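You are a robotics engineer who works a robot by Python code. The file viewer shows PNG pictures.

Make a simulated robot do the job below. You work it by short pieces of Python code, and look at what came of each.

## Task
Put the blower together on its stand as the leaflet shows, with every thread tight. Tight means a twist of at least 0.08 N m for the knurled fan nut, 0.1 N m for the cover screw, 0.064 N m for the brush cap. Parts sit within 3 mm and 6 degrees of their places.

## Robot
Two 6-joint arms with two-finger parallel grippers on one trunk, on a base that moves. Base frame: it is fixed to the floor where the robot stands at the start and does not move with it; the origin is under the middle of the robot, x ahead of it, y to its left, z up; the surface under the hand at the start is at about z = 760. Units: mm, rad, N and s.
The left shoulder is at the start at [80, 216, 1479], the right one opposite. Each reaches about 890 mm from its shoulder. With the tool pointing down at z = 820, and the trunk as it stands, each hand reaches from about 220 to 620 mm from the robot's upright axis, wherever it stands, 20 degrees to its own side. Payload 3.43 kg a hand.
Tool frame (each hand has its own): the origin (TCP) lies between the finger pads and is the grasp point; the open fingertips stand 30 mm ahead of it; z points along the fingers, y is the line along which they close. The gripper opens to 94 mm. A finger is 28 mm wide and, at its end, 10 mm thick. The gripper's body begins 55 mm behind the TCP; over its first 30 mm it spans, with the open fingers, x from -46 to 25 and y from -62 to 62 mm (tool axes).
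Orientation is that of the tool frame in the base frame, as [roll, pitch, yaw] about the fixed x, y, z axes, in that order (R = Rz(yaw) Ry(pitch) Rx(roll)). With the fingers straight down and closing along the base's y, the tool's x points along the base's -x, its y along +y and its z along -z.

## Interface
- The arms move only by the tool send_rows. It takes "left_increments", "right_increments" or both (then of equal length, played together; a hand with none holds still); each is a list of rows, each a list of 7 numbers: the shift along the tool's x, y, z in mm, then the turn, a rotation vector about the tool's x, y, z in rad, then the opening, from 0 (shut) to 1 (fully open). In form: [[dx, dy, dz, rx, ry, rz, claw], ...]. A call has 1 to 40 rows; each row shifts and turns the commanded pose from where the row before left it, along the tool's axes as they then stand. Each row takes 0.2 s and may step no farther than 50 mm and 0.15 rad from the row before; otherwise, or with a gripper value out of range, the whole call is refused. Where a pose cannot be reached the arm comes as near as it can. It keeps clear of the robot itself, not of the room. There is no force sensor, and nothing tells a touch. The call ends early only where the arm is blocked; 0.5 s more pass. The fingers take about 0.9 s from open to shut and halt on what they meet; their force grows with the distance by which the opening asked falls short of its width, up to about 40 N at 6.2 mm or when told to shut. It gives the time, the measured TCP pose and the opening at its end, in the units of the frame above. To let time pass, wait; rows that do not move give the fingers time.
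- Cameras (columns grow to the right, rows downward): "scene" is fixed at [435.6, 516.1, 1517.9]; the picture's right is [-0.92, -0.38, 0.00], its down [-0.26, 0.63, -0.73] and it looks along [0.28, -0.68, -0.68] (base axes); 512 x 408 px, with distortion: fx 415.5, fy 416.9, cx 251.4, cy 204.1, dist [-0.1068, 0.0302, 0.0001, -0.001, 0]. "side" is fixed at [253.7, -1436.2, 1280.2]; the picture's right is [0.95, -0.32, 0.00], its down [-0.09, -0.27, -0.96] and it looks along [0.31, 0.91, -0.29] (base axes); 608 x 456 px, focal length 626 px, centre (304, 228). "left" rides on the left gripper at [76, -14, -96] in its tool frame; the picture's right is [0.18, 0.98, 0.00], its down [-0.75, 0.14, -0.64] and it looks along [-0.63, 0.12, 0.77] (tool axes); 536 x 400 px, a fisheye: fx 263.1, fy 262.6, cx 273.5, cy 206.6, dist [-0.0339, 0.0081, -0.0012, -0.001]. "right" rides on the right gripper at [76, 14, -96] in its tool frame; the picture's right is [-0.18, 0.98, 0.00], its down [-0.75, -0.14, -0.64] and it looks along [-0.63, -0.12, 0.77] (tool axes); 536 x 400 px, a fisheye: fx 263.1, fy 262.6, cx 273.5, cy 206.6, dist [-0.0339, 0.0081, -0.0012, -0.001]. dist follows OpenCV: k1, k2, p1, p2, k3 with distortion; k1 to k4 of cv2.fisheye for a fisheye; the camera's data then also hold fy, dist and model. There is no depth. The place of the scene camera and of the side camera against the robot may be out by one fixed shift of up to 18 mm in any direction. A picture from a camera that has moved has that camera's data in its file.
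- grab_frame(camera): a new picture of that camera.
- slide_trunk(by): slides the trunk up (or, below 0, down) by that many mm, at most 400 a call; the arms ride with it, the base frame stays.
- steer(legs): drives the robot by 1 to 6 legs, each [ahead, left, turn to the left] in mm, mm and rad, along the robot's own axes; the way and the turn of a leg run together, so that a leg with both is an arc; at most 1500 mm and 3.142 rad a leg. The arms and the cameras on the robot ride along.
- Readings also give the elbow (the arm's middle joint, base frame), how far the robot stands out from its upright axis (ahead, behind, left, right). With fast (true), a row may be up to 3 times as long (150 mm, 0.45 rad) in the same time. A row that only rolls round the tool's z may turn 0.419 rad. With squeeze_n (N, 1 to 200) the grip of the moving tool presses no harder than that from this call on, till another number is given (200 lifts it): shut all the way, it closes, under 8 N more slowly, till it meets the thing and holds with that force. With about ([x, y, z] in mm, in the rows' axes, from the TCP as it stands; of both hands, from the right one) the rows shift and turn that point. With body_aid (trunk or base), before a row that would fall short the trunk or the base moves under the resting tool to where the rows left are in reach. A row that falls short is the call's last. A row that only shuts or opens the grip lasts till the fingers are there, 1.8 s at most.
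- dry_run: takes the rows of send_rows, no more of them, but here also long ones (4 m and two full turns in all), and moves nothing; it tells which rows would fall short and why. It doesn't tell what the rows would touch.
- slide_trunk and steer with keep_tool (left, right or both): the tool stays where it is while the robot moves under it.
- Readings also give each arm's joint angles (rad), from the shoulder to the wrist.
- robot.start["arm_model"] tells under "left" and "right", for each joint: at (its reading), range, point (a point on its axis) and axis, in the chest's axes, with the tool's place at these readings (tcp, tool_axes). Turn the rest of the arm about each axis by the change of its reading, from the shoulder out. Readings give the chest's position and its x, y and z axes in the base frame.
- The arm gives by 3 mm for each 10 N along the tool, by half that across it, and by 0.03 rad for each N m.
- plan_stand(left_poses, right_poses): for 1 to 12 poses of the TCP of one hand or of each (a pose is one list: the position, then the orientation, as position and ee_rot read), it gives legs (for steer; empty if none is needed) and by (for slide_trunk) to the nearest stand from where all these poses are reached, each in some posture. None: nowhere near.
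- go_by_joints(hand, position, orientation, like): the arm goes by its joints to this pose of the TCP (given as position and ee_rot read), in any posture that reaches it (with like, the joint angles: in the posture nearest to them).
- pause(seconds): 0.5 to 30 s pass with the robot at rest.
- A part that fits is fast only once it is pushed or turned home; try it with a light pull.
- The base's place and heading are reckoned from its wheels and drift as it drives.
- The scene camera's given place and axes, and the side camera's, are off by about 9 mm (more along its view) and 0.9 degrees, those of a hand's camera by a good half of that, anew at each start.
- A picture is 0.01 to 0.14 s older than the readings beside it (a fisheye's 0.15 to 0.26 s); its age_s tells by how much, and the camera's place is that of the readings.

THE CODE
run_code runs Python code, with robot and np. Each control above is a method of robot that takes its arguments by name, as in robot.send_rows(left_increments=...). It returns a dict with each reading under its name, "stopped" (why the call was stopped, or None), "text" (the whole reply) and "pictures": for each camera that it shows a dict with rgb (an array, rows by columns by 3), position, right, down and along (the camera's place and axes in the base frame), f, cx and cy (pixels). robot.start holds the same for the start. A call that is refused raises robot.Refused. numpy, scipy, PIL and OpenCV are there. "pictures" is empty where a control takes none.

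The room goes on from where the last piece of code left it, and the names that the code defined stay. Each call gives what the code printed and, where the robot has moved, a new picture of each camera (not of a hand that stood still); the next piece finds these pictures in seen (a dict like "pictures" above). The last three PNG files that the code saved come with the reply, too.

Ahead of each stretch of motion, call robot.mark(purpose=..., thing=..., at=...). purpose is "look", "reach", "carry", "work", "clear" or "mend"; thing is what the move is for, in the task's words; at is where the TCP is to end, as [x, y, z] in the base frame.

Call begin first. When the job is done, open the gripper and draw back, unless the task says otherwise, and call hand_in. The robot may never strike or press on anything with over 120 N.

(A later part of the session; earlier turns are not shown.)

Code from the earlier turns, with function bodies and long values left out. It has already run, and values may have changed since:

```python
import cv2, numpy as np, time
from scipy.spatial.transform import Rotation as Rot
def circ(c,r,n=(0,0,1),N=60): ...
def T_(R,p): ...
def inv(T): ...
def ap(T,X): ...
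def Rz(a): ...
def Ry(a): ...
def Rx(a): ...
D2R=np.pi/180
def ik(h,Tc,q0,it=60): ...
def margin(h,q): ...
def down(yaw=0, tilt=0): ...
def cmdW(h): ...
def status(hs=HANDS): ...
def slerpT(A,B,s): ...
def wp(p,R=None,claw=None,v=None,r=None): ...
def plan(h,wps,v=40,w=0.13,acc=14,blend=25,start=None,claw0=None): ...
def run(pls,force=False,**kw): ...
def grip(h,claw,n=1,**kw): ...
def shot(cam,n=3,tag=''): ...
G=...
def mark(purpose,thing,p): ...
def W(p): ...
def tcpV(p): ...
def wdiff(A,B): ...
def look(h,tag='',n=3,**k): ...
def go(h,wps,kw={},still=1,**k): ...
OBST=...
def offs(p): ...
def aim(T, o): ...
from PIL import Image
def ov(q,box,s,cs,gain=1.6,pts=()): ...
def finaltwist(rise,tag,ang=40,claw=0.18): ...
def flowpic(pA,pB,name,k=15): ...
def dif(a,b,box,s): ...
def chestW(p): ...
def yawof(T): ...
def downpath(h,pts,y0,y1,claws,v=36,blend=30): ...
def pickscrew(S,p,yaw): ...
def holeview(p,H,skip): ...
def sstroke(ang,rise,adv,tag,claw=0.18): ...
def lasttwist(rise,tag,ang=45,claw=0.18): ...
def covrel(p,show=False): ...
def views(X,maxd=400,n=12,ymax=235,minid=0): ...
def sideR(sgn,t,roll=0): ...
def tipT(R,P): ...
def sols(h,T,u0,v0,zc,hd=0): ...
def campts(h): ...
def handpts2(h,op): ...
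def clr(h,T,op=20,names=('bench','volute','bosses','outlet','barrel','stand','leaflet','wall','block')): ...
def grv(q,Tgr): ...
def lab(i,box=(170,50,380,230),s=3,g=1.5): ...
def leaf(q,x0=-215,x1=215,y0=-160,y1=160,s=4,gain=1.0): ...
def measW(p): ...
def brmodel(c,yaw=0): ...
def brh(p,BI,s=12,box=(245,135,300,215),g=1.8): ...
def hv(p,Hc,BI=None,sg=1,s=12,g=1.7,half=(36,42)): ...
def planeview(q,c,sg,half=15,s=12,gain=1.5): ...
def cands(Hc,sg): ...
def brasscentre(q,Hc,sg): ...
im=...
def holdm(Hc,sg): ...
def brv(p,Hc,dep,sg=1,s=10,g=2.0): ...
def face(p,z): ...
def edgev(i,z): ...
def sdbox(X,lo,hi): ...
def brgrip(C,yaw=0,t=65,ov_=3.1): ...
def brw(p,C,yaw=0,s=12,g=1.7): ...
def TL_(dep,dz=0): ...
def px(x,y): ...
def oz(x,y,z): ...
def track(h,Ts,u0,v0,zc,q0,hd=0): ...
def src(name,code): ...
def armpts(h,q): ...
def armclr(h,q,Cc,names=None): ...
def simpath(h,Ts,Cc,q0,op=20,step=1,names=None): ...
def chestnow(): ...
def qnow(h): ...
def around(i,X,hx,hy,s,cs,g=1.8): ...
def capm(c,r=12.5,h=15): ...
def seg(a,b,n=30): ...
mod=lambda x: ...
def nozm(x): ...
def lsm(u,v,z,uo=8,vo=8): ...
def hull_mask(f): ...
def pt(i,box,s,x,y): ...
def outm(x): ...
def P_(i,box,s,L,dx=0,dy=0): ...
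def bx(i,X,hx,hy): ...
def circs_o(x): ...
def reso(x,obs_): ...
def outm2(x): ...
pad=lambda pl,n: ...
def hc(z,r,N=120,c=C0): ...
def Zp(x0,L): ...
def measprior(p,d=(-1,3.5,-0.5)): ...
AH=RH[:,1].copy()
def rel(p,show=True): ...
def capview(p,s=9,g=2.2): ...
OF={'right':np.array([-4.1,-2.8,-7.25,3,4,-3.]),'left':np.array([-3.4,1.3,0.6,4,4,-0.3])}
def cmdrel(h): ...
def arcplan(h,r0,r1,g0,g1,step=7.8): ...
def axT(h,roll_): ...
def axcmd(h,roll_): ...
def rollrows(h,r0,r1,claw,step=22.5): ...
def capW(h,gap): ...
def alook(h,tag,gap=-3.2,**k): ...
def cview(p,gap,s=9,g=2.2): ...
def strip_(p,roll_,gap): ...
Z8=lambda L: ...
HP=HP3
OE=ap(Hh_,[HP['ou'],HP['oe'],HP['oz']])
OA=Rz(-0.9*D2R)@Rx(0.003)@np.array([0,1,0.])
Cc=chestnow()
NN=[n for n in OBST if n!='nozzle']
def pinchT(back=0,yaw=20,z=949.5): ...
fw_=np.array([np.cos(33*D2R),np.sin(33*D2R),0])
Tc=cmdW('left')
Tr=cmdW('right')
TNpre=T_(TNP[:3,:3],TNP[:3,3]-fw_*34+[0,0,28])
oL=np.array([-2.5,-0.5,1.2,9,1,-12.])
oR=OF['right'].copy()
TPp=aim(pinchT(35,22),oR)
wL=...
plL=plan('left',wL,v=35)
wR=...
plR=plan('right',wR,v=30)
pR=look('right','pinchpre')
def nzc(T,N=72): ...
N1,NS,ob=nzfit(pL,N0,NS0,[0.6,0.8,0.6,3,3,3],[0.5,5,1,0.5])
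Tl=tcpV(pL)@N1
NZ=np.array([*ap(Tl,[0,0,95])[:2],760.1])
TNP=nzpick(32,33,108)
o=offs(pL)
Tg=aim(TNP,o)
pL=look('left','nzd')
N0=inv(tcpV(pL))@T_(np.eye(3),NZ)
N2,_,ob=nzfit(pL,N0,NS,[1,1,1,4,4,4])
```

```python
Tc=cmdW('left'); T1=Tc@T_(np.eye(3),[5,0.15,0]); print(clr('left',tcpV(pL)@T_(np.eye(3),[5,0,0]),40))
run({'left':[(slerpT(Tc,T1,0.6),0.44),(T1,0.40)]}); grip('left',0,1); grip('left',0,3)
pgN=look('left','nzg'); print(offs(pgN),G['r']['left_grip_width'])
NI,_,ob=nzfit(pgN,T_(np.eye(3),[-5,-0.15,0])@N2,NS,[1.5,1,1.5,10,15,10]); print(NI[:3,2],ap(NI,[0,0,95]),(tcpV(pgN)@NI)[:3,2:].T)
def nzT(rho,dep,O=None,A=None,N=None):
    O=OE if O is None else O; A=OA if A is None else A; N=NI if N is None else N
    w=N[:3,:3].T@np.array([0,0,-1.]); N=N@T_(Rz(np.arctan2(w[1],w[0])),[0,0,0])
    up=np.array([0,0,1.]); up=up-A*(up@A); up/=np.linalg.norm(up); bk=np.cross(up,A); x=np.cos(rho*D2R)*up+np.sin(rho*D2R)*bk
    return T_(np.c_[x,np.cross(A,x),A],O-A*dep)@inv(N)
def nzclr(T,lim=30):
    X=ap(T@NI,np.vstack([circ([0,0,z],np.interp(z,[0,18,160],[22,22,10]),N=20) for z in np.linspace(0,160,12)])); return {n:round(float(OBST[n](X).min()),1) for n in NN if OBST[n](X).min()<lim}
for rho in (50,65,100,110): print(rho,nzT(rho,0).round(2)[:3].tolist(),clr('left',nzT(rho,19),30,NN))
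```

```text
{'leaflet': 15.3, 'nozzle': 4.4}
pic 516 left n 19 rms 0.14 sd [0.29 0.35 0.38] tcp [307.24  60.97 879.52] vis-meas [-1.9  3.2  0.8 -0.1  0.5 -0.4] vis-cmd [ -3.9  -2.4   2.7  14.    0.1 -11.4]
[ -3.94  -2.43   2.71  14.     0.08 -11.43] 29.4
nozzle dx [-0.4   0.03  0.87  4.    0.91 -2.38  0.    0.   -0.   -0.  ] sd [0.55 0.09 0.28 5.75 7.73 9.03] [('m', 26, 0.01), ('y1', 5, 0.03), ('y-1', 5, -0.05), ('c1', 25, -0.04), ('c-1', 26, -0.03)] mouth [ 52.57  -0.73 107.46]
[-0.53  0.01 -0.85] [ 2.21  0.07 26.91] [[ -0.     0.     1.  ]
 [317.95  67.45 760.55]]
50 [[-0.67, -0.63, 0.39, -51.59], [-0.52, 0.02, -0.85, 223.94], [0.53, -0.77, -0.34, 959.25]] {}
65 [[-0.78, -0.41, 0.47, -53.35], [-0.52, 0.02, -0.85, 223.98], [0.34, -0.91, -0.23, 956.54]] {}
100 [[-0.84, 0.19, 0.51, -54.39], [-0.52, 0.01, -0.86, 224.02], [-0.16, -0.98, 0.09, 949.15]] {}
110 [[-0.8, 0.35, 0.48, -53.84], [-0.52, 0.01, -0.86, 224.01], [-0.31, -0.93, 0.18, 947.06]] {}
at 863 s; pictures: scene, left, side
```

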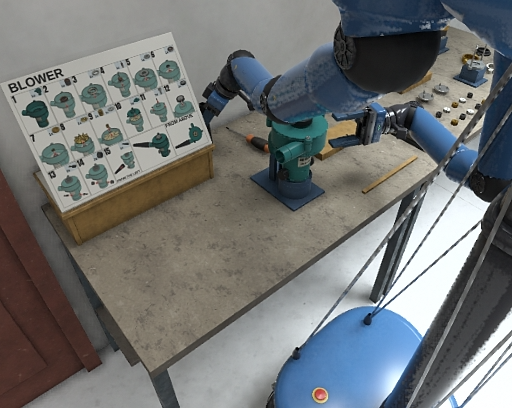

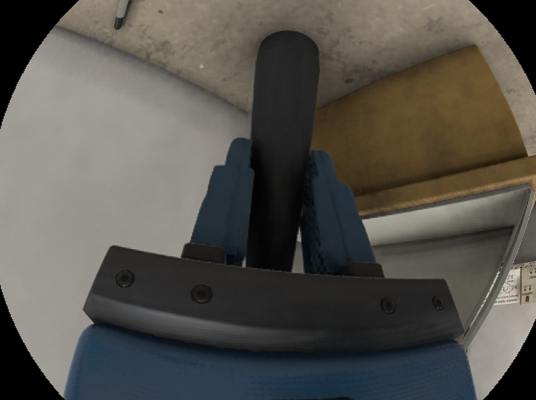

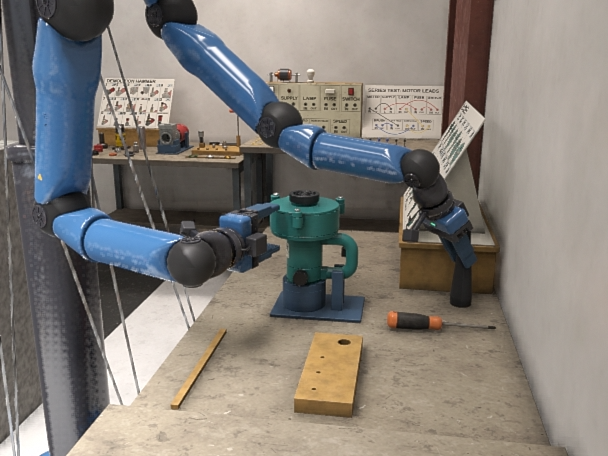

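```python
import inspect
print(status())
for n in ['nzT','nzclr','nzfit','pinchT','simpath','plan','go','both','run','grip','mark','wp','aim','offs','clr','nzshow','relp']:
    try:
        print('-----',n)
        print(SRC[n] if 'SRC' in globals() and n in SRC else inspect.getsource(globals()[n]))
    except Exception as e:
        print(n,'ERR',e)
```

```text
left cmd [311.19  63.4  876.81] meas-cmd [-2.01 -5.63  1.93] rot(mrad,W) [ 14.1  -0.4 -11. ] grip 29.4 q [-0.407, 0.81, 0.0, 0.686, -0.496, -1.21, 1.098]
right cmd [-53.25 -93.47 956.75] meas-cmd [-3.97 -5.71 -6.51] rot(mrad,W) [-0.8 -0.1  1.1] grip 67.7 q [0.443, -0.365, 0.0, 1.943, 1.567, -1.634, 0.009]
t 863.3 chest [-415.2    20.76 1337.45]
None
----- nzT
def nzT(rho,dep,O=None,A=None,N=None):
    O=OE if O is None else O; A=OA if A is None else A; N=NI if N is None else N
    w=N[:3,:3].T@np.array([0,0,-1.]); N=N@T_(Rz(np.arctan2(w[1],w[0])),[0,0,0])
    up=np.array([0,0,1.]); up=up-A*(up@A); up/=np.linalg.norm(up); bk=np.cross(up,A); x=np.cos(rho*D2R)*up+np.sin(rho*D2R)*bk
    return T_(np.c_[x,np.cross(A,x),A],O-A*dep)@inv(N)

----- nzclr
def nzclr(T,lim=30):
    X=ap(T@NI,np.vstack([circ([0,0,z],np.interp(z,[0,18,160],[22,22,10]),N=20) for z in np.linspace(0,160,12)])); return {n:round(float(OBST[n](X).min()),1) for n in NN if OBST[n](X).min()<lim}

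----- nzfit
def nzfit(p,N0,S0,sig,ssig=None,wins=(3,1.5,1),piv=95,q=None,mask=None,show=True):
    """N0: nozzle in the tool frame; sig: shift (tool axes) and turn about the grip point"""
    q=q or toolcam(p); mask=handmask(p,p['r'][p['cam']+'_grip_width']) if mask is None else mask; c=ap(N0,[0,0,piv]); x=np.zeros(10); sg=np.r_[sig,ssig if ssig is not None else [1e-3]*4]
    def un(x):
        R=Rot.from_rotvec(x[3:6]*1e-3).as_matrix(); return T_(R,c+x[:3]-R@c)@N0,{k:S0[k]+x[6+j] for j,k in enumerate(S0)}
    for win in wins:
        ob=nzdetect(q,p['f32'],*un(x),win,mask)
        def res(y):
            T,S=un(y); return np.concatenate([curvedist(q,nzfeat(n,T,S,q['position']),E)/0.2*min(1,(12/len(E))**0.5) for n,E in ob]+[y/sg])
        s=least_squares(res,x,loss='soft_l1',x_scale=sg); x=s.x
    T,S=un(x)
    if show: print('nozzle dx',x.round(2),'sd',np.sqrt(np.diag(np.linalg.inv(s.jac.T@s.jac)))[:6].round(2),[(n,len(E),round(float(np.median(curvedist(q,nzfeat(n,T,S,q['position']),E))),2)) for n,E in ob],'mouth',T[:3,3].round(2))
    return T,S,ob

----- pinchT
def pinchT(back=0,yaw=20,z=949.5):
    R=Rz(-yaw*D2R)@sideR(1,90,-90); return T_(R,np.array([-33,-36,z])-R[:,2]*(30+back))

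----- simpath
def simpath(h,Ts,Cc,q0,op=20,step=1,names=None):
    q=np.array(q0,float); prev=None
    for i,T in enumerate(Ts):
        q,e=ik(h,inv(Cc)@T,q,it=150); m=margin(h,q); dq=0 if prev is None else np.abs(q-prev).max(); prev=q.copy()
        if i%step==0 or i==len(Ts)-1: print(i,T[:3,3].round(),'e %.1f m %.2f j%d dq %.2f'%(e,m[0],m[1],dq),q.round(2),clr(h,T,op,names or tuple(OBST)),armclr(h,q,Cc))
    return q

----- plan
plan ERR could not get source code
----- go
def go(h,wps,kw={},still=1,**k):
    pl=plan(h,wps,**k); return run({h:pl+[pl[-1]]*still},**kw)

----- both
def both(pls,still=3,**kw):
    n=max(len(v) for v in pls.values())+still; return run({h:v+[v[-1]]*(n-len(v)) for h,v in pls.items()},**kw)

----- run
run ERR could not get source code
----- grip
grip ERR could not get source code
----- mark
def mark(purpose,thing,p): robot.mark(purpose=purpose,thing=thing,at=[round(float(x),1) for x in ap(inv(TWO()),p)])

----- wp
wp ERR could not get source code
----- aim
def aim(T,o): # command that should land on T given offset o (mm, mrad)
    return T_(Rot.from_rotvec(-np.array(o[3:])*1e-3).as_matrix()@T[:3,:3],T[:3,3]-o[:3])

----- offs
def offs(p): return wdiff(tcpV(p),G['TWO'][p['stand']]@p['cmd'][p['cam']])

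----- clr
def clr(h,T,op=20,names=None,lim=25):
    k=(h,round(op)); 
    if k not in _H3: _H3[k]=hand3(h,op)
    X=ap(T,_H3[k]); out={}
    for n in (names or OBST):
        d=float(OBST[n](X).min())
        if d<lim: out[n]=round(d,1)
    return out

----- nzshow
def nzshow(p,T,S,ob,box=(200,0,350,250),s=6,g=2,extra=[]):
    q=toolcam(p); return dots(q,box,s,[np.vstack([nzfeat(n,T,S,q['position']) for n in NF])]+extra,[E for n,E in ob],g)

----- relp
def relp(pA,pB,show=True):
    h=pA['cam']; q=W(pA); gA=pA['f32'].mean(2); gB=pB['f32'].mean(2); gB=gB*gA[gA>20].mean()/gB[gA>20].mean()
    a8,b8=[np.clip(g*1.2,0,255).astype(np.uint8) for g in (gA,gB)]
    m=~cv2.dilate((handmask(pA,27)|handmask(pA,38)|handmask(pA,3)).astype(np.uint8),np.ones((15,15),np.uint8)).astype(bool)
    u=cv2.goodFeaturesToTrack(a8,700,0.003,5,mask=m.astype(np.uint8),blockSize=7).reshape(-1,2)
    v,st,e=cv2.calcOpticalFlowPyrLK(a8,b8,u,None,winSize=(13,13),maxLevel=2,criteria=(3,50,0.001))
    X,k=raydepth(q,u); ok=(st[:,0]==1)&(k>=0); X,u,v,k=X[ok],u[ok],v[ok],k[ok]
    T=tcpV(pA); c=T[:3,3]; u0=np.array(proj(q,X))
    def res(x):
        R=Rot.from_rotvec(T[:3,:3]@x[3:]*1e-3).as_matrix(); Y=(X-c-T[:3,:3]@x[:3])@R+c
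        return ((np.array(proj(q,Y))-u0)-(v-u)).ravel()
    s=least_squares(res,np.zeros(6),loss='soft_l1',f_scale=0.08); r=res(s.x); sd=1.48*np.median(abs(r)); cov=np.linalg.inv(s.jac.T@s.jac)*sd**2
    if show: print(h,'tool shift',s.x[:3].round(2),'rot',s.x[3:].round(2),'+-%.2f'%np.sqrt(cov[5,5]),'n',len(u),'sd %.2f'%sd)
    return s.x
at 863 s; pictures: none, as the robot has not moved
```

```python
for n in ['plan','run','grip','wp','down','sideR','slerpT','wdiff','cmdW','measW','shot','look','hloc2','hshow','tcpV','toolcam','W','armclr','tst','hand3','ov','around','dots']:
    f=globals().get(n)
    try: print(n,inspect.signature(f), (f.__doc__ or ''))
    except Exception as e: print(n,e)
print(list(OBST)); print(NN); print(NI.round(3)); print(NS); print(OE,OA); print(HP)
print(cmdW('left').round(3))
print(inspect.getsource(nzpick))
from PIL import Image
pl_=shot('left',tag='nz held'); ps_=robot.grab_frame(camera='scene'); 
print(ps_.keys() if isinstance(ps_,dict) else type(ps_))
```

```text
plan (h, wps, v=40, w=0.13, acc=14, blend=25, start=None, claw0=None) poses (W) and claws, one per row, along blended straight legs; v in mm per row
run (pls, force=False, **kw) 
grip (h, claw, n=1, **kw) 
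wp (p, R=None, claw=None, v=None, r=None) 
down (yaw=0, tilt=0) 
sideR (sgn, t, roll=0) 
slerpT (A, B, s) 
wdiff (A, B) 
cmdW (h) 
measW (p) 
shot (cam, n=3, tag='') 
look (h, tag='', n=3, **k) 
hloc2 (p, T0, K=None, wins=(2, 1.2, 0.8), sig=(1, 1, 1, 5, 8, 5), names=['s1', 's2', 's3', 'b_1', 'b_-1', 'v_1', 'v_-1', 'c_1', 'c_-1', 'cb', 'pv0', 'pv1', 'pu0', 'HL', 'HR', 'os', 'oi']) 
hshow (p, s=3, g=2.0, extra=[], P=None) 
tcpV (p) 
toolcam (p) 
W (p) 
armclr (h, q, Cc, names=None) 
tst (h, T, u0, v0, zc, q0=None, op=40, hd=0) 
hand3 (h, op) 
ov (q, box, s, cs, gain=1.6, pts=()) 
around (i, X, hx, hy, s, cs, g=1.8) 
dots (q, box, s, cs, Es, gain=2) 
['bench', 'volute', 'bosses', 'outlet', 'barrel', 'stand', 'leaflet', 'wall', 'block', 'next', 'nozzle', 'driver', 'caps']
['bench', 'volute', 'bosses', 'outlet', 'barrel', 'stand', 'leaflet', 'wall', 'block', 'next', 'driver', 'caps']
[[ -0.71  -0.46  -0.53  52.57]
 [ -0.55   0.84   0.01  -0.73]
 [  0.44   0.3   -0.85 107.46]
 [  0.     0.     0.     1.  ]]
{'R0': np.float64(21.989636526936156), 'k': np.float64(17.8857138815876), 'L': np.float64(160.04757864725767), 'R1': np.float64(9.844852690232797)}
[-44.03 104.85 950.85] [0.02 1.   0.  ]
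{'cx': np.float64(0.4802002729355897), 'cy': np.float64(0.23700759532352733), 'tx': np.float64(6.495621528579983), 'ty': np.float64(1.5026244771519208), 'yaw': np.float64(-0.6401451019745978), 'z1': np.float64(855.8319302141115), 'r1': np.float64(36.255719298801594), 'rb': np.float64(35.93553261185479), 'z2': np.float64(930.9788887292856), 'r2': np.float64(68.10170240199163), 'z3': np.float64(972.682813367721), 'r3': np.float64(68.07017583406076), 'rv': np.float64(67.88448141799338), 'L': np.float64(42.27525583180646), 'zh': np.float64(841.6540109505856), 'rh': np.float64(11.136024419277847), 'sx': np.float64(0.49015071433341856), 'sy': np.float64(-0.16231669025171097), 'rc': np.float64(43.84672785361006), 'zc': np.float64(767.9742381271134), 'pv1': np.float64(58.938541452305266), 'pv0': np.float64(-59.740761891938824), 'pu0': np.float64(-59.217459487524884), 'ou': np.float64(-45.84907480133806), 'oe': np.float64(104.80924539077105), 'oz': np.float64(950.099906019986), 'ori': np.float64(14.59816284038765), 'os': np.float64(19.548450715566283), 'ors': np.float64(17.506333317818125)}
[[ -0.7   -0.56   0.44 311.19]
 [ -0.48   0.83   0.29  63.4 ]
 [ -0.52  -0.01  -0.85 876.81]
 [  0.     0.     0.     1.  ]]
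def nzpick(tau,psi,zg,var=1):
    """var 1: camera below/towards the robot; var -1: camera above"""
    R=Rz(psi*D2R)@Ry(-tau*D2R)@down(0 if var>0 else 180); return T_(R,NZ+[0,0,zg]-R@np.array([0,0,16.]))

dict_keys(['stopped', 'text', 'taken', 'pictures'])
at 863 s; pictures: none, as the robot has not moved
```

```python
pr_=shot('right',tag='pre-pinch')
def up(a,s,g=1.3): return Image.fromarray(np.clip(a*g,0,255).astype(np.uint8)).resize((int(a.shape[1]*s),int(a.shape[0]*s)),Image.LANCZOS)
up(pl_['f32'],2).save('a.png'); up(ps_['pictures']['scene']['rgb'].astype(float),2).save('b.png'); up(pr_['f32'],2).save('c.png')
```

```text
at 863 s; pictures: a.png, b.png, c.png
```

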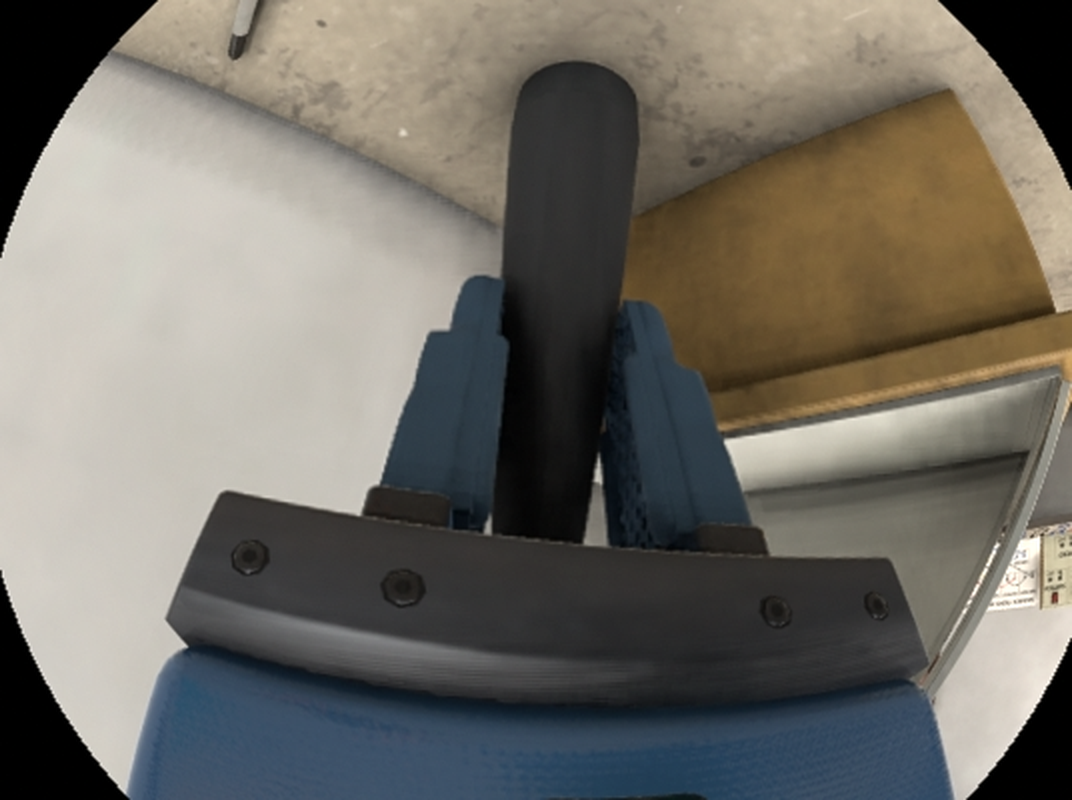

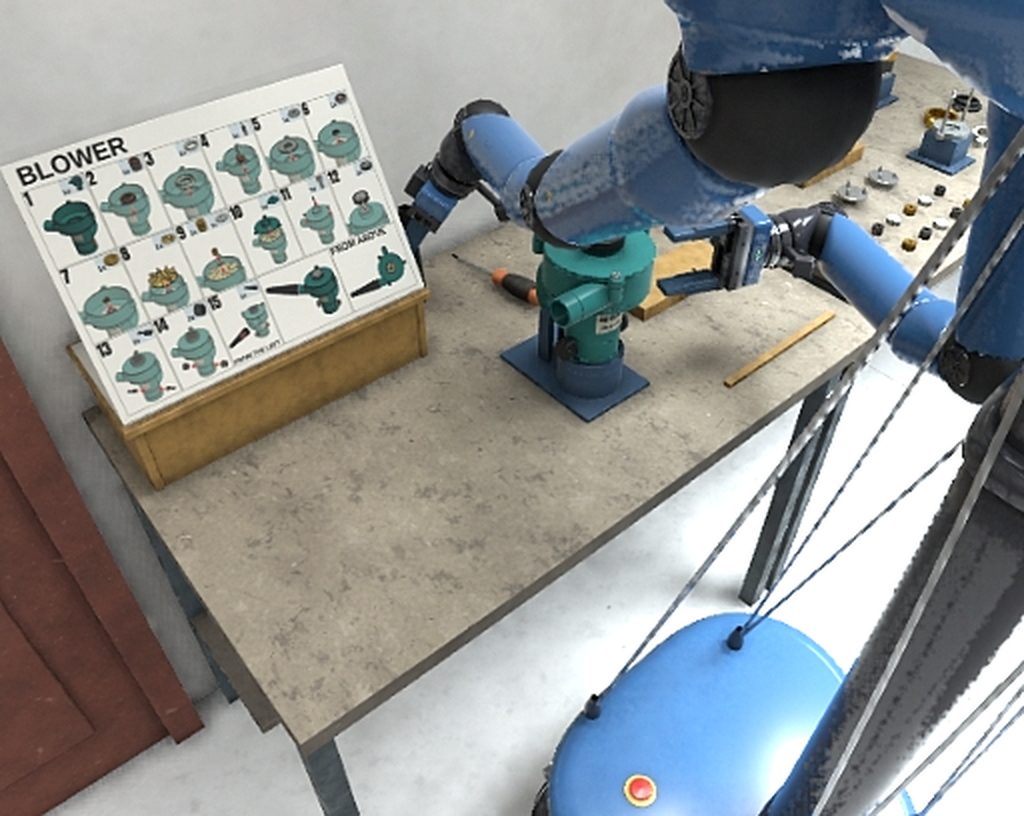

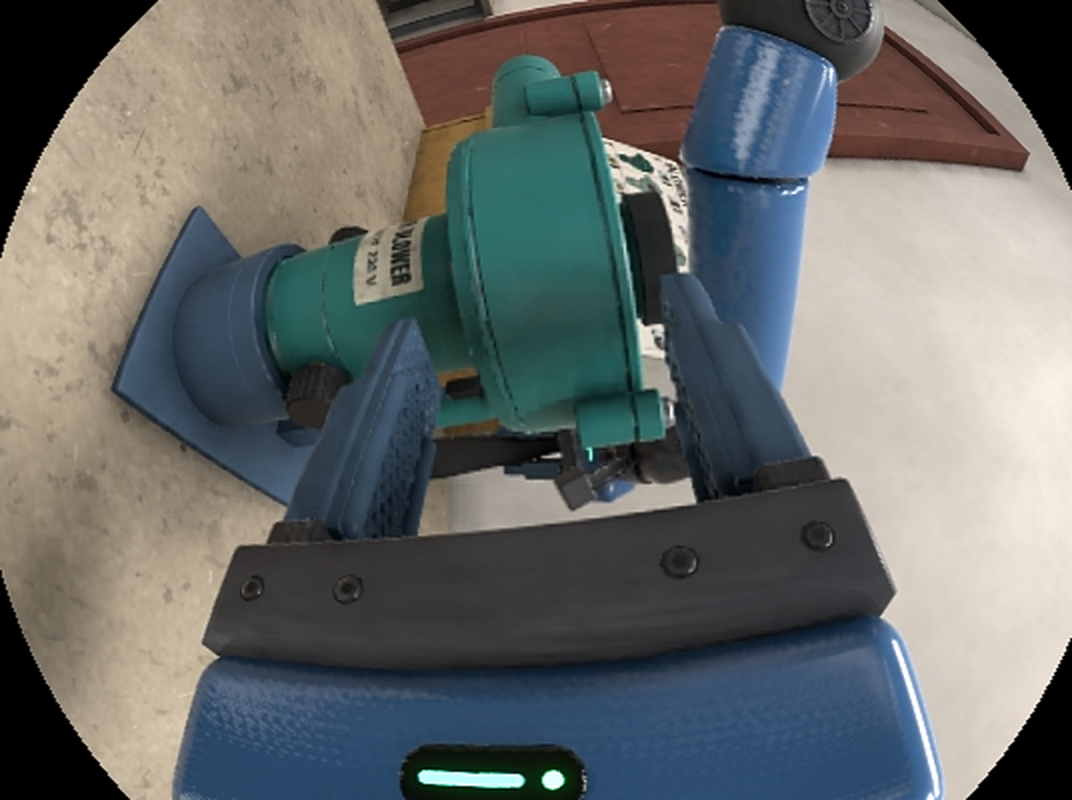

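```python
oL=np.array([-3.4,1.3,0.6,4,4,0.])
T0=cmdW('left'); T1=aim(nzT(65,-22),oL)
print(T1.round(3)); print('turn',np.degrees(np.linalg.norm(Rot.from_matrix(T1[:3,:3]@T0[:3,:3].T).as_rotvec())),Rot.from_matrix(T1[:3,:3]@T0[:3,:3].T).as_rotvec().round(2))
def Rs(s): return slerpT(T0,T1,s)[:3,:3]
wps=[wp([305,60,900],Rs(0),v=20),wp([235,55,965],Rs(0.0)),wp([120,140,985],Rs(0.2)),wp([20,245,970],Rs(0.75)),wp(T1[:3,3]+[12,12,0],Rs(1)),wp(T1[:3,3],Rs(1),v=12)]
pl=plan('left',wps)
print(len(pl))
NM=tuple(NN)
q=np.array(qnow('left')); Cc=chestnow()
for i,(T,c) in enumerate(pl):
    q,e=ik('left',inv(Cc)@T,q,it=150); m=margin('left',q)
    print(i,T[:3,3].round(),'mouth',(T@NI)[:3,3].round(),'e %.1f m %.2f j%d'%(e,m[0],m[1]),q.round(2),clr('left',T,30,NM),armclr('left',q,Cc),'N',nzclr(T,40))
```

```text
[[ -0.79  -0.41   0.47 -49.61]
 [ -0.52   0.01  -0.86 244.68]
 [  0.34  -0.91  -0.22 956.  ]
 [  0.     0.     0.     1.  ]]
turn 89.4945116190647 [-1.55 -0.12 -0.15]
21
0 [309.  62. 884.] mouth [320.  67. 765.] e 0.0 m 0.68 j3 [-0.4   0.8   0.    0.72 -0.48 -1.22  1.09] {'leaflet': 14.1} {'volute': 40, 'bosses': 31, 'leaflet': 55, 'nozzle': 58} N {'bench': 4.3, 'leaflet': 36.6}
1 [303.  60. 900.] mouth [314.  65. 781.] e 0.0 m 0.70 j5 [-0.4   0.76  0.    0.84 -0.47 -1.3   1.06] {'leaflet': 16.3} {'volute': 38, 'bosses': 34, 'outlet': 57, 'leaflet': 57} N {'bench': 20.7, 'leaflet': 37.7}
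2 [284.  59. 919.] mouth [295.  63. 800.] e 0.0 m 0.59 j5 [-0.42  0.69  0.    1.03 -0.46 -1.42  1.02] {'leaflet': 17.9} {'volute': 31, 'bosses': 30, 'outlet': 44, 'leaflet': 59} N {'bench': 39.6, 'leaflet': 38.4}
3 [257.  57. 945.] mouth [267.  62. 826.] e 0.0 m 0.46 j5 [-0.44  0.62  0.    1.24 -0.46 -1.55  0.97] {} {'volute': 28, 'bosses': 29, 'outlet': 35} N {'leaflet': 38.4}
4 [228.  62. 965.] mouth [239.  64. 846.] e 0.0 m 0.35 j5 [-0.45  0.54  0.    1.44 -0.45 -1.66  0.94] {} {'volute': 29, 'bosses': 27, 'outlet': 29} N {'leaflet': 35.0}
5 [197.  83. 972.] mouth [209.  76. 853.] e 0.0 m 0.29 j5 [-0.41  0.44  0.    1.65 -0.37 -1.72  0.9 ] {'leaflet': 22.8} {'volute': 39, 'bosses': 33, 'outlet': 23} N {'leaflet': 22.2}
6 [166. 106. 977.] mouth [179.  89. 859.] e 0.0 m 0.25 j5 [-0.36  0.33  0.    1.84 -0.28 -1.76  0.87] {} {'bosses': 54, 'outlet': 34} N {'leaflet': 9.6}
7 [136. 129. 982.] mouth [148. 101. 866.] e 0.0 m 0.22 j5 [-0.3   0.24  0.    2.   -0.18 -1.79  0.85] {} {'outlet': 57} N {'leaflet': 19.0}
8 [113. 148. 984.] mouth [126. 109. 872.] e 0.0 m 0.22 j5 [-0.21  0.16  0.    2.12 -0.05 -1.79  0.85] {} {} N {'leaflet': 37.3}
9 [ 98. 163. 982.] mouth [112. 110. 875.] e 0.0 m 0.25 j5 [-0.11  0.1   0.    2.18  0.12 -1.76  0.84] {} {} N {}
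10 [ 83. 178. 980.] mouth [ 98. 113. 881.] e 0.0 m 0.28 j5 [ 0.    0.04  0.    2.22  0.29 -1.72  0.81] {} {} N {}
11 [ 69. 194. 977.] mouth [ 83. 116. 888.] e 0.0 m 0.31 j5 [ 0.12 -0.01  0.    2.24  0.47 -1.7   0.77] {} {} N {}
12 [ 54. 209. 975.] mouth [ 68. 121. 896.] e 0.0 m 0.32 j5 [ 0.25 -0.06  0.    2.23  0.64 -1.69  0.72] {} {} N {}
13 [ 39. 225. 973.] mouth [ 53. 127. 906.] e 0.0 m 0.31 j5 [ 0.37 -0.09  0.    2.21  0.81 -1.7   0.67] {} {} N {}
14 [ 25. 239. 971.] mouth [ 38. 134. 916.] e 0.0 m 0.28 j5 [ 0.49 -0.11  0.    2.16  0.97 -1.73  0.61] {} {} N {}
15 [  8. 248. 967.] mouth [ 20. 136. 926.] e 0.0 m 0.24 j5 [ 0.59 -0.14  0.    2.12  1.11 -1.76  0.57] {} {} N {}
16 [-11. 251. 962.] mouth [  0. 135. 936.] e 0.0 m 0.21 j5 [ 0.67 -0.17  0.    2.06  1.23 -1.8   0.54] {} {} N {'outlet': 29.7}
17 [-27. 255. 959.] mouth [-17. 136. 945.] e 0.0 m 0.16 j5 [ 0.73 -0.19  0.    2.01  1.33 -1.84  0.51] {} {} N {'outlet': 30.5}
18 [-37. 255. 956.] mouth [-27. 136. 950.] e 0.0 m 0.14 j5 [ 0.77 -0.21  0.    1.98  1.39 -1.87  0.5 ] {} {} N {'outlet': 31.6}
19 [-45. 250. 956.] mouth [-35. 131. 951.] e 0.0 m 0.13 j5 [ 0.77 -0.23  0.    2.    1.39 -1.87  0.49] {} {} N {'outlet': 25.8}
20 [-50. 245. 956.] mouth [-40. 126. 951.] e 0.0 m 0.13 j5 [ 0.77 -0.25  0.    2.01  1.39 -1.87  0.49] {} {} N {'outlet': 20.7}
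at 863 s; pictures: none, as the robot has not moved
```

```python
def simpl(pl,lim=40):
    q=np.array(qnow('left')); Cc=chestnow()
    for i,(T,c) in enumerate(pl):
        q,e=ik('left',inv(Cc)@T,q,it=150); m=margin('left',q)
        print(i,T[:3,3].round(),'mouth',(T@NI)[:3,3].round(),'e %.1f m %.2f j%d'%(e,m[0],m[1]),clr('left',T,30,NM),{k:v for k,v in armclr('left',q,Cc).items() if k!='nozzle'},'N',nzclr(T,lim))
wps=[wp([305,58,902],Rs(0),v=20),wp([235,48,972],Rs(0.0)),wp([150,85,995],Rs(0.08)),wp([85,165,990],Rs(0.35)),wp([15,245,970],Rs(0.78)),wp(T1[:3,3]+[12,12,0],Rs(1)),wp(T1[:3,3],Rs(1),v=12)]
pl=plan('left',wps); simpl(pl)
```

```text
0 [309.  62. 884.] mouth [320.  67. 765.] e 0.0 m 0.68 j3 {'leaflet': 14.6} {'volute': 40, 'bosses': 31, 'leaflet': 56} N {'bench': 4.5, 'leaflet': 37.1}
1 [303.  58. 901.] mouth [314.  63. 782.] e 0.0 m 0.71 j5 {'leaflet': 18.1} {'volute': 39, 'bosses': 35, 'outlet': 59, 'leaflet': 59} N {'bench': 21.5, 'leaflet': 39.5}
2 [286.  55. 921.] mouth [297.  60. 802.] e 0.0 m 0.59 j5 {'leaflet': 21.1} {'volute': 33, 'bosses': 31, 'outlet': 48} N {}
3 [260.  52. 947.] mouth [270.  56. 828.] e 0.0 m 0.46 j5 {} {'volute': 31, 'bosses': 29, 'outlet': 39} N {}
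4 [230.  52. 971.] mouth [241.  55. 852.] e 0.0 m 0.34 j5 {} {'volute': 31, 'bosses': 28, 'outlet': 35} N {}
5 [196.  65. 983.] mouth [207.  63. 864.] e 0.0 m 0.25 j5 {} {'volute': 34, 'bosses': 26, 'outlet': 29} N {'leaflet': 35.6}
6 [161.  81. 992.] mouth [173.  72. 873.] e 0.0 m 0.19 j5 {} {'volute': 49, 'bosses': 37, 'outlet': 32} N {'leaflet': 28.8}
7 [136. 102. 994.] mouth [149.  81. 877.] e 0.0 m 0.17 j5 {} {'outlet': 46} N {'leaflet': 31.9}
8 [116. 126. 992.] mouth [130.  91. 879.] e 0.0 m 0.19 j5 {} {} N {}
9 [ 97. 151. 991.] mouth [110. 101. 883.] e 0.0 m 0.21 j5 {} {} N {}
10 [ 80. 171. 988.] mouth [ 94. 108. 888.] e 0.0 m 0.25 j5 {} {} N {}
11 [ 66. 187. 985.] mouth [ 80. 111. 893.] e 0.0 m 0.28 j5 {} {} N {}
12 [ 53. 202. 981.] mouth [ 67. 115. 900.] e 0.0 m 0.31 j5 {} {} N {}
13 [ 39. 217. 977.] mouth [ 53. 121. 908.] e 0.0 m 0.31 j5 {} {} N {}
14 [ 26. 233. 973.] mouth [ 39. 128. 917.] e 0.0 m 0.29 j5 {} {} N {}
15 [ 11. 245. 969.] mouth [ 23. 134. 927.] e 0.0 m 0.25 j5 {} {} N {}
16 [ -8. 250. 964.] mouth [  3. 134. 936.] e 0.0 m 0.21 j5 {} {} N {'outlet': 29.6}
17 [-26. 254. 959.] mouth [-16. 136. 945.] e 0.0 m 0.17 j5 {} {} N {'outlet': 30.0}
18 [-37. 256. 956.] mouth [-27. 136. 950.] e 0.0 m 0.14 j5 {} {} N {'outlet': 31.7}
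19 [-44. 250. 956.] mouth [-35. 131. 951.] e 0.0 m 0.13 j5 {} {} N {'outlet': 26.0}
20 [-50. 245. 956.] mouth [-40. 126. 951.] e 0.0 m 0.13 j5 {} {} N {'outlet': 20.7}
at 863 s; pictures: none, as the robot has not moved
```

```python
oR=np.array([-5.5,-3.9,-6.4,0,0,-3.])
TR=aim(pinchT(0,22),oR); print(cmdW('right').round(3),TR.round(3),clr('right',pinchT(0,22),68,NM))
pr=plan('right',[wp(TR[:3,3],TR[:3,:3],v=10)])
TR0=cmdW('right'); cR=pr[0][1]
pr=[(TR0,cR)]*(len(pl)-len(pr))+pr
print(len(pr),cR,pl[0][1])
mark('carry','nozzle',T1[:3,3])
r=both({'left':pl,'right':pr},still=4); status()
pA=shot('left',tag='nz pre'); pB=shot('right',tag='pinch open')
up(pA['f32'],2).save('a.png'); up(pB['f32'],2).save('c.png')
```

```text
[[ -0.93   0.     0.37 -53.25]
 [  0.37   0.     0.93 -93.47]
 [  0.     1.    -0.   956.75]
 [  0.     0.     0.     1.  ]] [[ -0.93   0.     0.37 -38.74]
 [  0.37  -0.     0.93 -59.92]
 [  0.     1.    -0.   955.9 ]
 [  0.     0.     0.     1.  ]] {'volute': 5.5, 'bosses': 17.9, 'barrel': 10.7}
21 0.72 0.0
left cmd [-49.61 244.67 956.  ] meas-cmd [ 1.04 -0.8   3.71] rot(mrad,W) [  8.3   3.7 -11.4] grip 29.4 q [0.761, -0.244, 0.0, 2.03, 1.389, -1.88, 0.513]
right cmd [-38.74 -59.92 955.9 ] meas-cmd [-4.37 -8.19 -6.97] rot(mrad,W) [ 3.  -4.2  0.1] grip 67.7 q [0.281, -0.36, 0.0, 1.93, 1.576, -1.471, -0.002]
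t 868.4 chest [-415.42   20.75 1337.45]
at 868 s; pictures: scene, right, left, side, a.png, c.png
```

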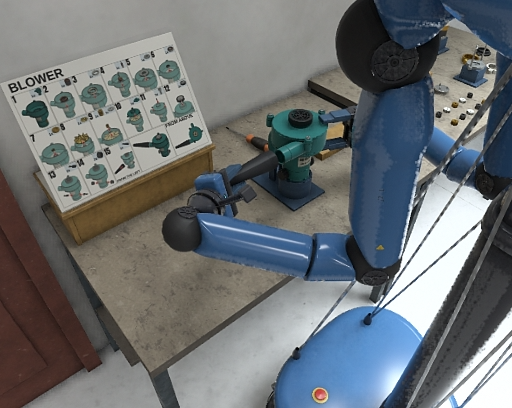

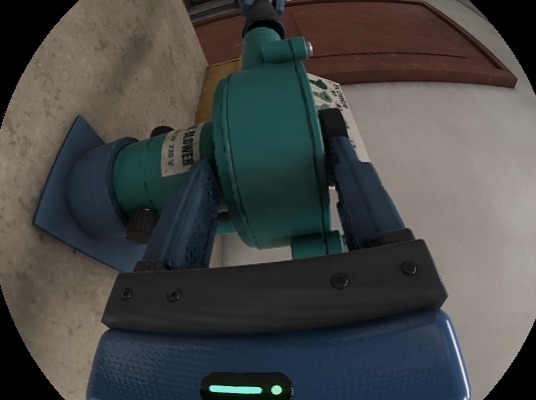

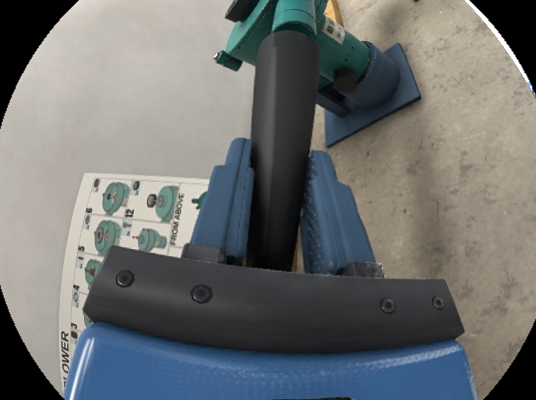

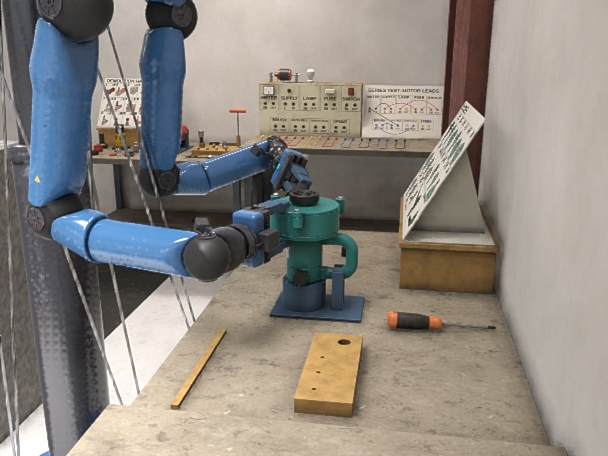

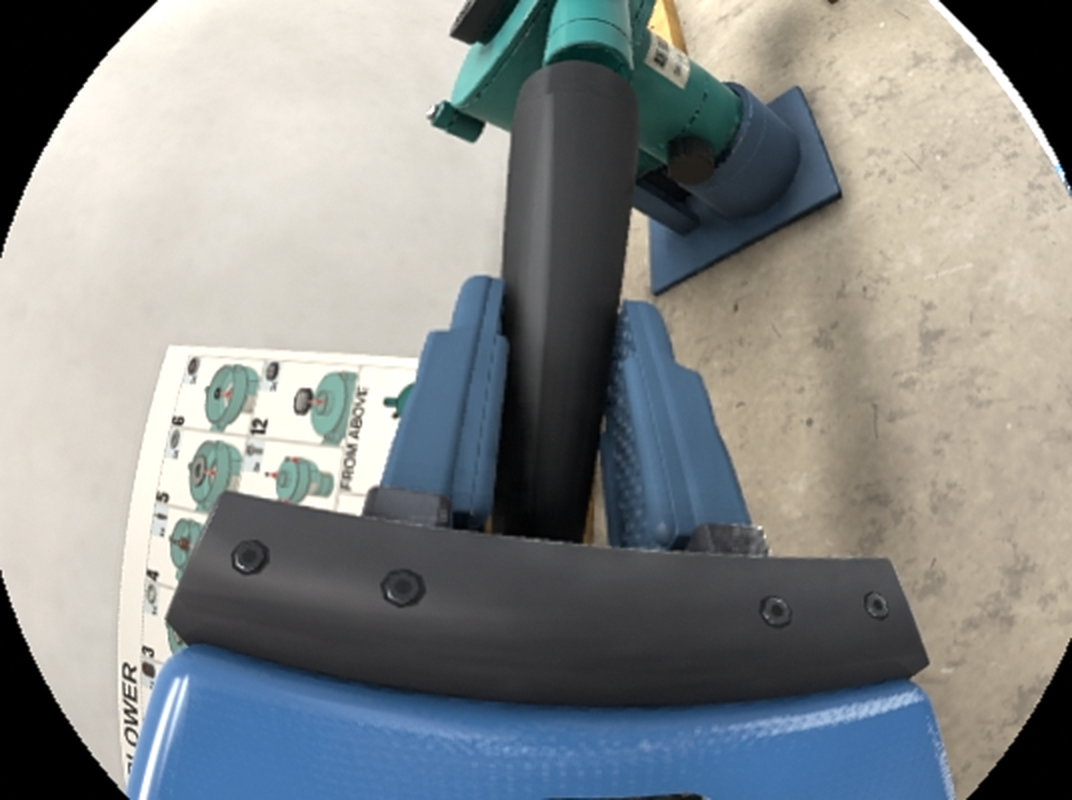

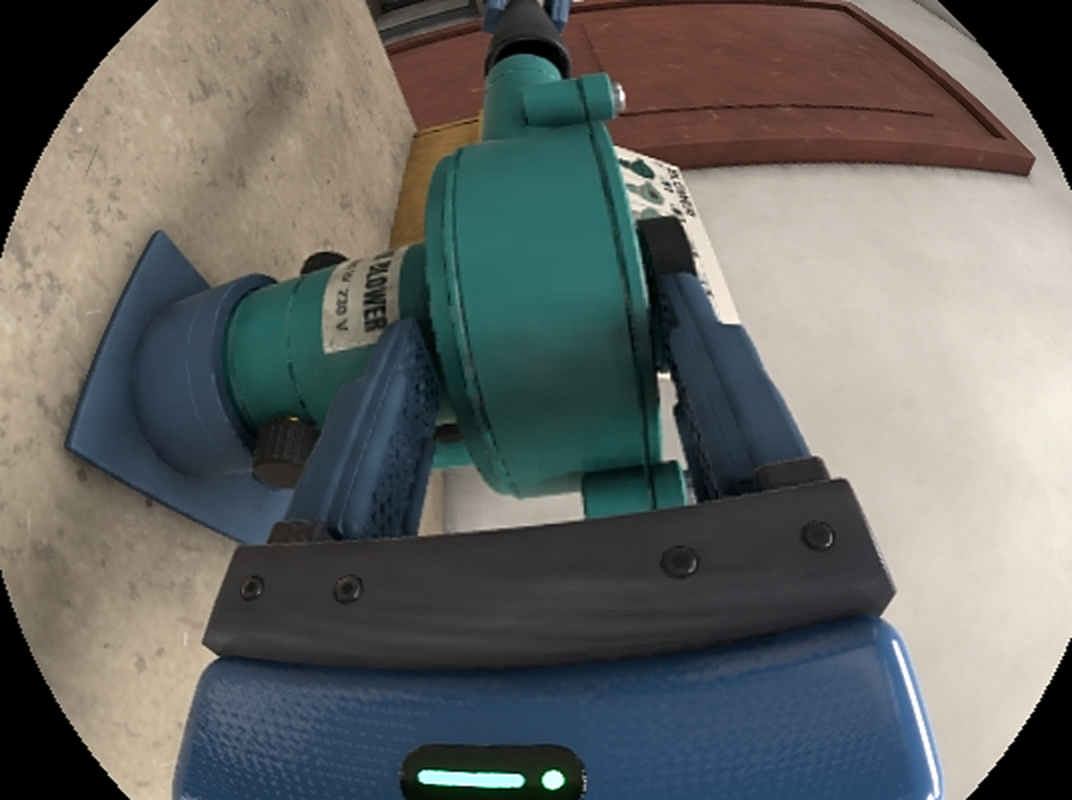

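```python
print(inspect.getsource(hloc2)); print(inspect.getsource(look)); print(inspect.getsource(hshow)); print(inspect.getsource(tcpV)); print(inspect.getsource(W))
NI2,NS2,ob=nzfit(pA,NI,NS,[1.5,1,1.5,10,15,10])
im=nzshow(pA,NI2,NS2,ob,box=(230,0,350,160),s=8)
print(type(im))
if im is not None: im.save('a.png')
```

```text
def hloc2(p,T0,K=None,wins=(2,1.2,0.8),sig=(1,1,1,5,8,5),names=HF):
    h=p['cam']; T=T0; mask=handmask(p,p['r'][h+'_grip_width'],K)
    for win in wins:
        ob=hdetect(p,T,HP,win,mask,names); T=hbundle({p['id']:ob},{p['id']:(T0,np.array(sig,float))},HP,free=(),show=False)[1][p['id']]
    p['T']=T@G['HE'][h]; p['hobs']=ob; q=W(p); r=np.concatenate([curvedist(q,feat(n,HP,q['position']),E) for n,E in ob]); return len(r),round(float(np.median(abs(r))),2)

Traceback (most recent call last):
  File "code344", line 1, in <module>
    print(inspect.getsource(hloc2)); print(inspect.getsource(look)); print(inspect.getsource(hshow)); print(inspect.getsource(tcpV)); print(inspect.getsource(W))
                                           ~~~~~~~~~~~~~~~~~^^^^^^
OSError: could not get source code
at 868 s; pictures: none, as the robot has not moved
```

```python
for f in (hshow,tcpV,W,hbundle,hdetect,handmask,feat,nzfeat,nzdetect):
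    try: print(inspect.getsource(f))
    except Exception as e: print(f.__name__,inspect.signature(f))
NI2,NS2,ob=nzfit(pA,NI,NS,[1.5,1,1.5,10,15,10])
im=nzshow(pA,NI2,NS2,ob,box=(230,0,350,160),s=8)
print(type(im))
if im is not None: im.save('a.png')
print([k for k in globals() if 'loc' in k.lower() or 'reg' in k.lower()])
```

```text
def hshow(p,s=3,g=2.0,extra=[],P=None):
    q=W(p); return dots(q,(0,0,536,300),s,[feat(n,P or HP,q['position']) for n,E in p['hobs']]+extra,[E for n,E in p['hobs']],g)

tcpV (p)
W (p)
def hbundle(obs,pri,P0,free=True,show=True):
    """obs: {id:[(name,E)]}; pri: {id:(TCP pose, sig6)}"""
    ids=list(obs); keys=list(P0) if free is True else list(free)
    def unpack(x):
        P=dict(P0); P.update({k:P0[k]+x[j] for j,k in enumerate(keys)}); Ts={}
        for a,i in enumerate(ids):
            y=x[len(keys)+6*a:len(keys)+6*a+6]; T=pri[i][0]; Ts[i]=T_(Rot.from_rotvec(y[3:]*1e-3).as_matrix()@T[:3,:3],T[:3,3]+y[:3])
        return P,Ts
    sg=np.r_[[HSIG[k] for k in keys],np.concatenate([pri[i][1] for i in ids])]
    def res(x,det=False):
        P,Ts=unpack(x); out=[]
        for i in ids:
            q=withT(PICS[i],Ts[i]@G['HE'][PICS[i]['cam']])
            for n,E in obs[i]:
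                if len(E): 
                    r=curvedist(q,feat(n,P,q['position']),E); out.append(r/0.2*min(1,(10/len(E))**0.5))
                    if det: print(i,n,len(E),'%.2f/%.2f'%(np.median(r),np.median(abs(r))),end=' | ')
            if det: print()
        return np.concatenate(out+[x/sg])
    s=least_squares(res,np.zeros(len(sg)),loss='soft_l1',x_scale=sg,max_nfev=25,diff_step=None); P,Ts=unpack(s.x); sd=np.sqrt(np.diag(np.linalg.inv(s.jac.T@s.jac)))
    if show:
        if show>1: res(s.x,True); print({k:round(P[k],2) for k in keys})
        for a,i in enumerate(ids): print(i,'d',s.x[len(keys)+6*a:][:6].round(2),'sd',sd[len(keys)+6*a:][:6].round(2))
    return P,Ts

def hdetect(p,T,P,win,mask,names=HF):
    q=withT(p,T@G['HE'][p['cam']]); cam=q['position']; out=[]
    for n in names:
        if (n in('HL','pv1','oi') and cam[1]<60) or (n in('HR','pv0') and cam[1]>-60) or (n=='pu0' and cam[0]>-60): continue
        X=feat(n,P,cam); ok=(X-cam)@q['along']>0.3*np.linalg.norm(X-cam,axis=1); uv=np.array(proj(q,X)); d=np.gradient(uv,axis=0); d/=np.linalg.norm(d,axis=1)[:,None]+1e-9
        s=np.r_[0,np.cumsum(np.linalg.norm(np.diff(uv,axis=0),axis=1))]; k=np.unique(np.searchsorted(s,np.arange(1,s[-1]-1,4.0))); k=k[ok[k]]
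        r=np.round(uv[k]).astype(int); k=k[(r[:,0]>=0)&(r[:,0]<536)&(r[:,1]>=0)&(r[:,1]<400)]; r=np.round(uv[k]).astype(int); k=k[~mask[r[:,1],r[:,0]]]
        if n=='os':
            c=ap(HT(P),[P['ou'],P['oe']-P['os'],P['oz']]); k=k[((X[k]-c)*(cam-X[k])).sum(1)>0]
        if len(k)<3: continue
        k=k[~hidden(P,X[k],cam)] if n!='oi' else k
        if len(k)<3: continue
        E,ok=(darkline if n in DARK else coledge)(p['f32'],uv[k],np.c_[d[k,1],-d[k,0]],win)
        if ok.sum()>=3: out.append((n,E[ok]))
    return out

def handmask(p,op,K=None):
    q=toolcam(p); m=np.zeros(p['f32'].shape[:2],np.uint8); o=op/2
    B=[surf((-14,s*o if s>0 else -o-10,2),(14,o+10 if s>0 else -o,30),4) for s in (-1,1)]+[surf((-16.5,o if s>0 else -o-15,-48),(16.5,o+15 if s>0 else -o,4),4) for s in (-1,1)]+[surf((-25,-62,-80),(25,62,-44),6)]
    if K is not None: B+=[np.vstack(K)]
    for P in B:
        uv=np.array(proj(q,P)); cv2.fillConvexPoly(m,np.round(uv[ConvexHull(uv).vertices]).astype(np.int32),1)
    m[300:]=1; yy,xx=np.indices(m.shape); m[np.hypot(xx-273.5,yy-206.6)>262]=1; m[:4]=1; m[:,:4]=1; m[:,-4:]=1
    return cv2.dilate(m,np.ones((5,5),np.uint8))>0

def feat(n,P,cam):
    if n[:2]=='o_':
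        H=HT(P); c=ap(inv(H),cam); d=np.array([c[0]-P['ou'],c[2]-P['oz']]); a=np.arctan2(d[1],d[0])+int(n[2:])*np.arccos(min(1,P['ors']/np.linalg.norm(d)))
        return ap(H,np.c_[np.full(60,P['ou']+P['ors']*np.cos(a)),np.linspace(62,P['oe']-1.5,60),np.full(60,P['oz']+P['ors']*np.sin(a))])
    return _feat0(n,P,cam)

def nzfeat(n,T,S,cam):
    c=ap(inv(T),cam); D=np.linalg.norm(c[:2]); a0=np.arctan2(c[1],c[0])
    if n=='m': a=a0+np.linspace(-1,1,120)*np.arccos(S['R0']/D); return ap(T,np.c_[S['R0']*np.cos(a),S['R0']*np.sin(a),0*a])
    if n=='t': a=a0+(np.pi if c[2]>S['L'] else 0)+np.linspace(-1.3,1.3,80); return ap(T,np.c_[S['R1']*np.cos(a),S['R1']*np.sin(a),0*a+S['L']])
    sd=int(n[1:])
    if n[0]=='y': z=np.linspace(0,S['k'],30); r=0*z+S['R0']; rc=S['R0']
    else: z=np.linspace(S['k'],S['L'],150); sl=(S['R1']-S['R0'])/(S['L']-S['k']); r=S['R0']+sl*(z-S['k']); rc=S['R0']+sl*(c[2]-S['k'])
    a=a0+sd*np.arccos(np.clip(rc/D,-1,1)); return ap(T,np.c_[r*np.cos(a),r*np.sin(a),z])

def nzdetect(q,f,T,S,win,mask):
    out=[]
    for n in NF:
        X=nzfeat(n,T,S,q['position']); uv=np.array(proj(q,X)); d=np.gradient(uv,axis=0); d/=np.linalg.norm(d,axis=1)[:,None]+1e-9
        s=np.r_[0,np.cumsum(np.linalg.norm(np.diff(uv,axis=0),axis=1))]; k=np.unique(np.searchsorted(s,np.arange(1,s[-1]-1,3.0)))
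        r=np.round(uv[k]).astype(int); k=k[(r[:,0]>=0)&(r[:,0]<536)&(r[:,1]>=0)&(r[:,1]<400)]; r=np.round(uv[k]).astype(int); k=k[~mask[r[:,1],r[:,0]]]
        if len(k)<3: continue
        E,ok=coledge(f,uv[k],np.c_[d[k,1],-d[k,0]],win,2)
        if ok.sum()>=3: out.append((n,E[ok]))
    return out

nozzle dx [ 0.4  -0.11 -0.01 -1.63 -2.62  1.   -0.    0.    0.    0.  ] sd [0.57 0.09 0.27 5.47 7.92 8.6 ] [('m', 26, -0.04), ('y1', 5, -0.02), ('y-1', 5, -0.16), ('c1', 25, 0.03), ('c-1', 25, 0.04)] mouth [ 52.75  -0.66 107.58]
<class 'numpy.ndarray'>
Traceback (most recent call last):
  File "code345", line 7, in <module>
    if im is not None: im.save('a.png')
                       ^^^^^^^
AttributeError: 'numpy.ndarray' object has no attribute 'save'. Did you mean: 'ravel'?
at 868 s; pictures: none, as the robot has not moved
```

```python
def sv(a,n): Image.fromarray(np.asarray(a).astype(np.uint8)).save(n)
KN=[circ([0,0,z],np.interp(z,[0,18,160],[22,22,10]),N=24) for z in (0,18,100)]
KN=[ap(NI2,k) for k in KN]
for p,o,K in ((pA,oL,KN),(pB,oR,None)):
    h=p['cam']; C=cmdW(h); T0=T_(Rot.from_rotvec(o[3:]*1e-3).as_matrix()@C[:3,:3],C[:3,3]+o[:3])
    print(h,hloc2(p,T0,K,wins=(4,2.5,1.5,0.8),sig=(2,2,2,10,10,10),names=HF+['o_1','o_-1']),offs(p).round(2))
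    q=W(p); print([(n,len(E),round(float(np.median(curvedist(q,feat(n,HP,q['position']),E))),2)) for n,E in p['hobs']])
sv(hshow(pA),'a.png'); sv(hshow(pB),'b.png')
```

```text
left (121, 0.16) [ 3.43 -2.27  2.68 21.59 17.73 -6.16]
[('s1', 3, -0.14), ('s3', 16, 0.12), ('b_1', 5, 0.46), ('b_-1', 4, 0.12), ('v_-1', 5, 0.2), ('c_1', 7, -0.14), ('c_-1', 8, -0.13), ('cb', 17, -0.11), ('pv1', 26, -0.04), ('pu0', 14, -0.04), ('oi', 6, 0.0), ('o_1', 5, 0.02), ('o_-1', 5, 0.44)]
right (199, 0.2) [-4.19 -4.61 -8.43  8.74 -2.42  9.51]
[('s1', 11, -0.25), ('s2', 38, 0.06), ('s3', 21, 0.06), ('b_-1', 19, -0.12), ('v_-1', 7, -0.13), ('c_1', 5, -0.45), ('c_-1', 10, 0.17), ('cb', 26, -0.09), ('pv0', 18, 0.07), ('pu0', 28, -0.16), ('HR', 4, 0.18), ('os', 7, 0.1), ('o_1', 5, 0.32)]
at 868 s; pictures: a.png, b.png
```

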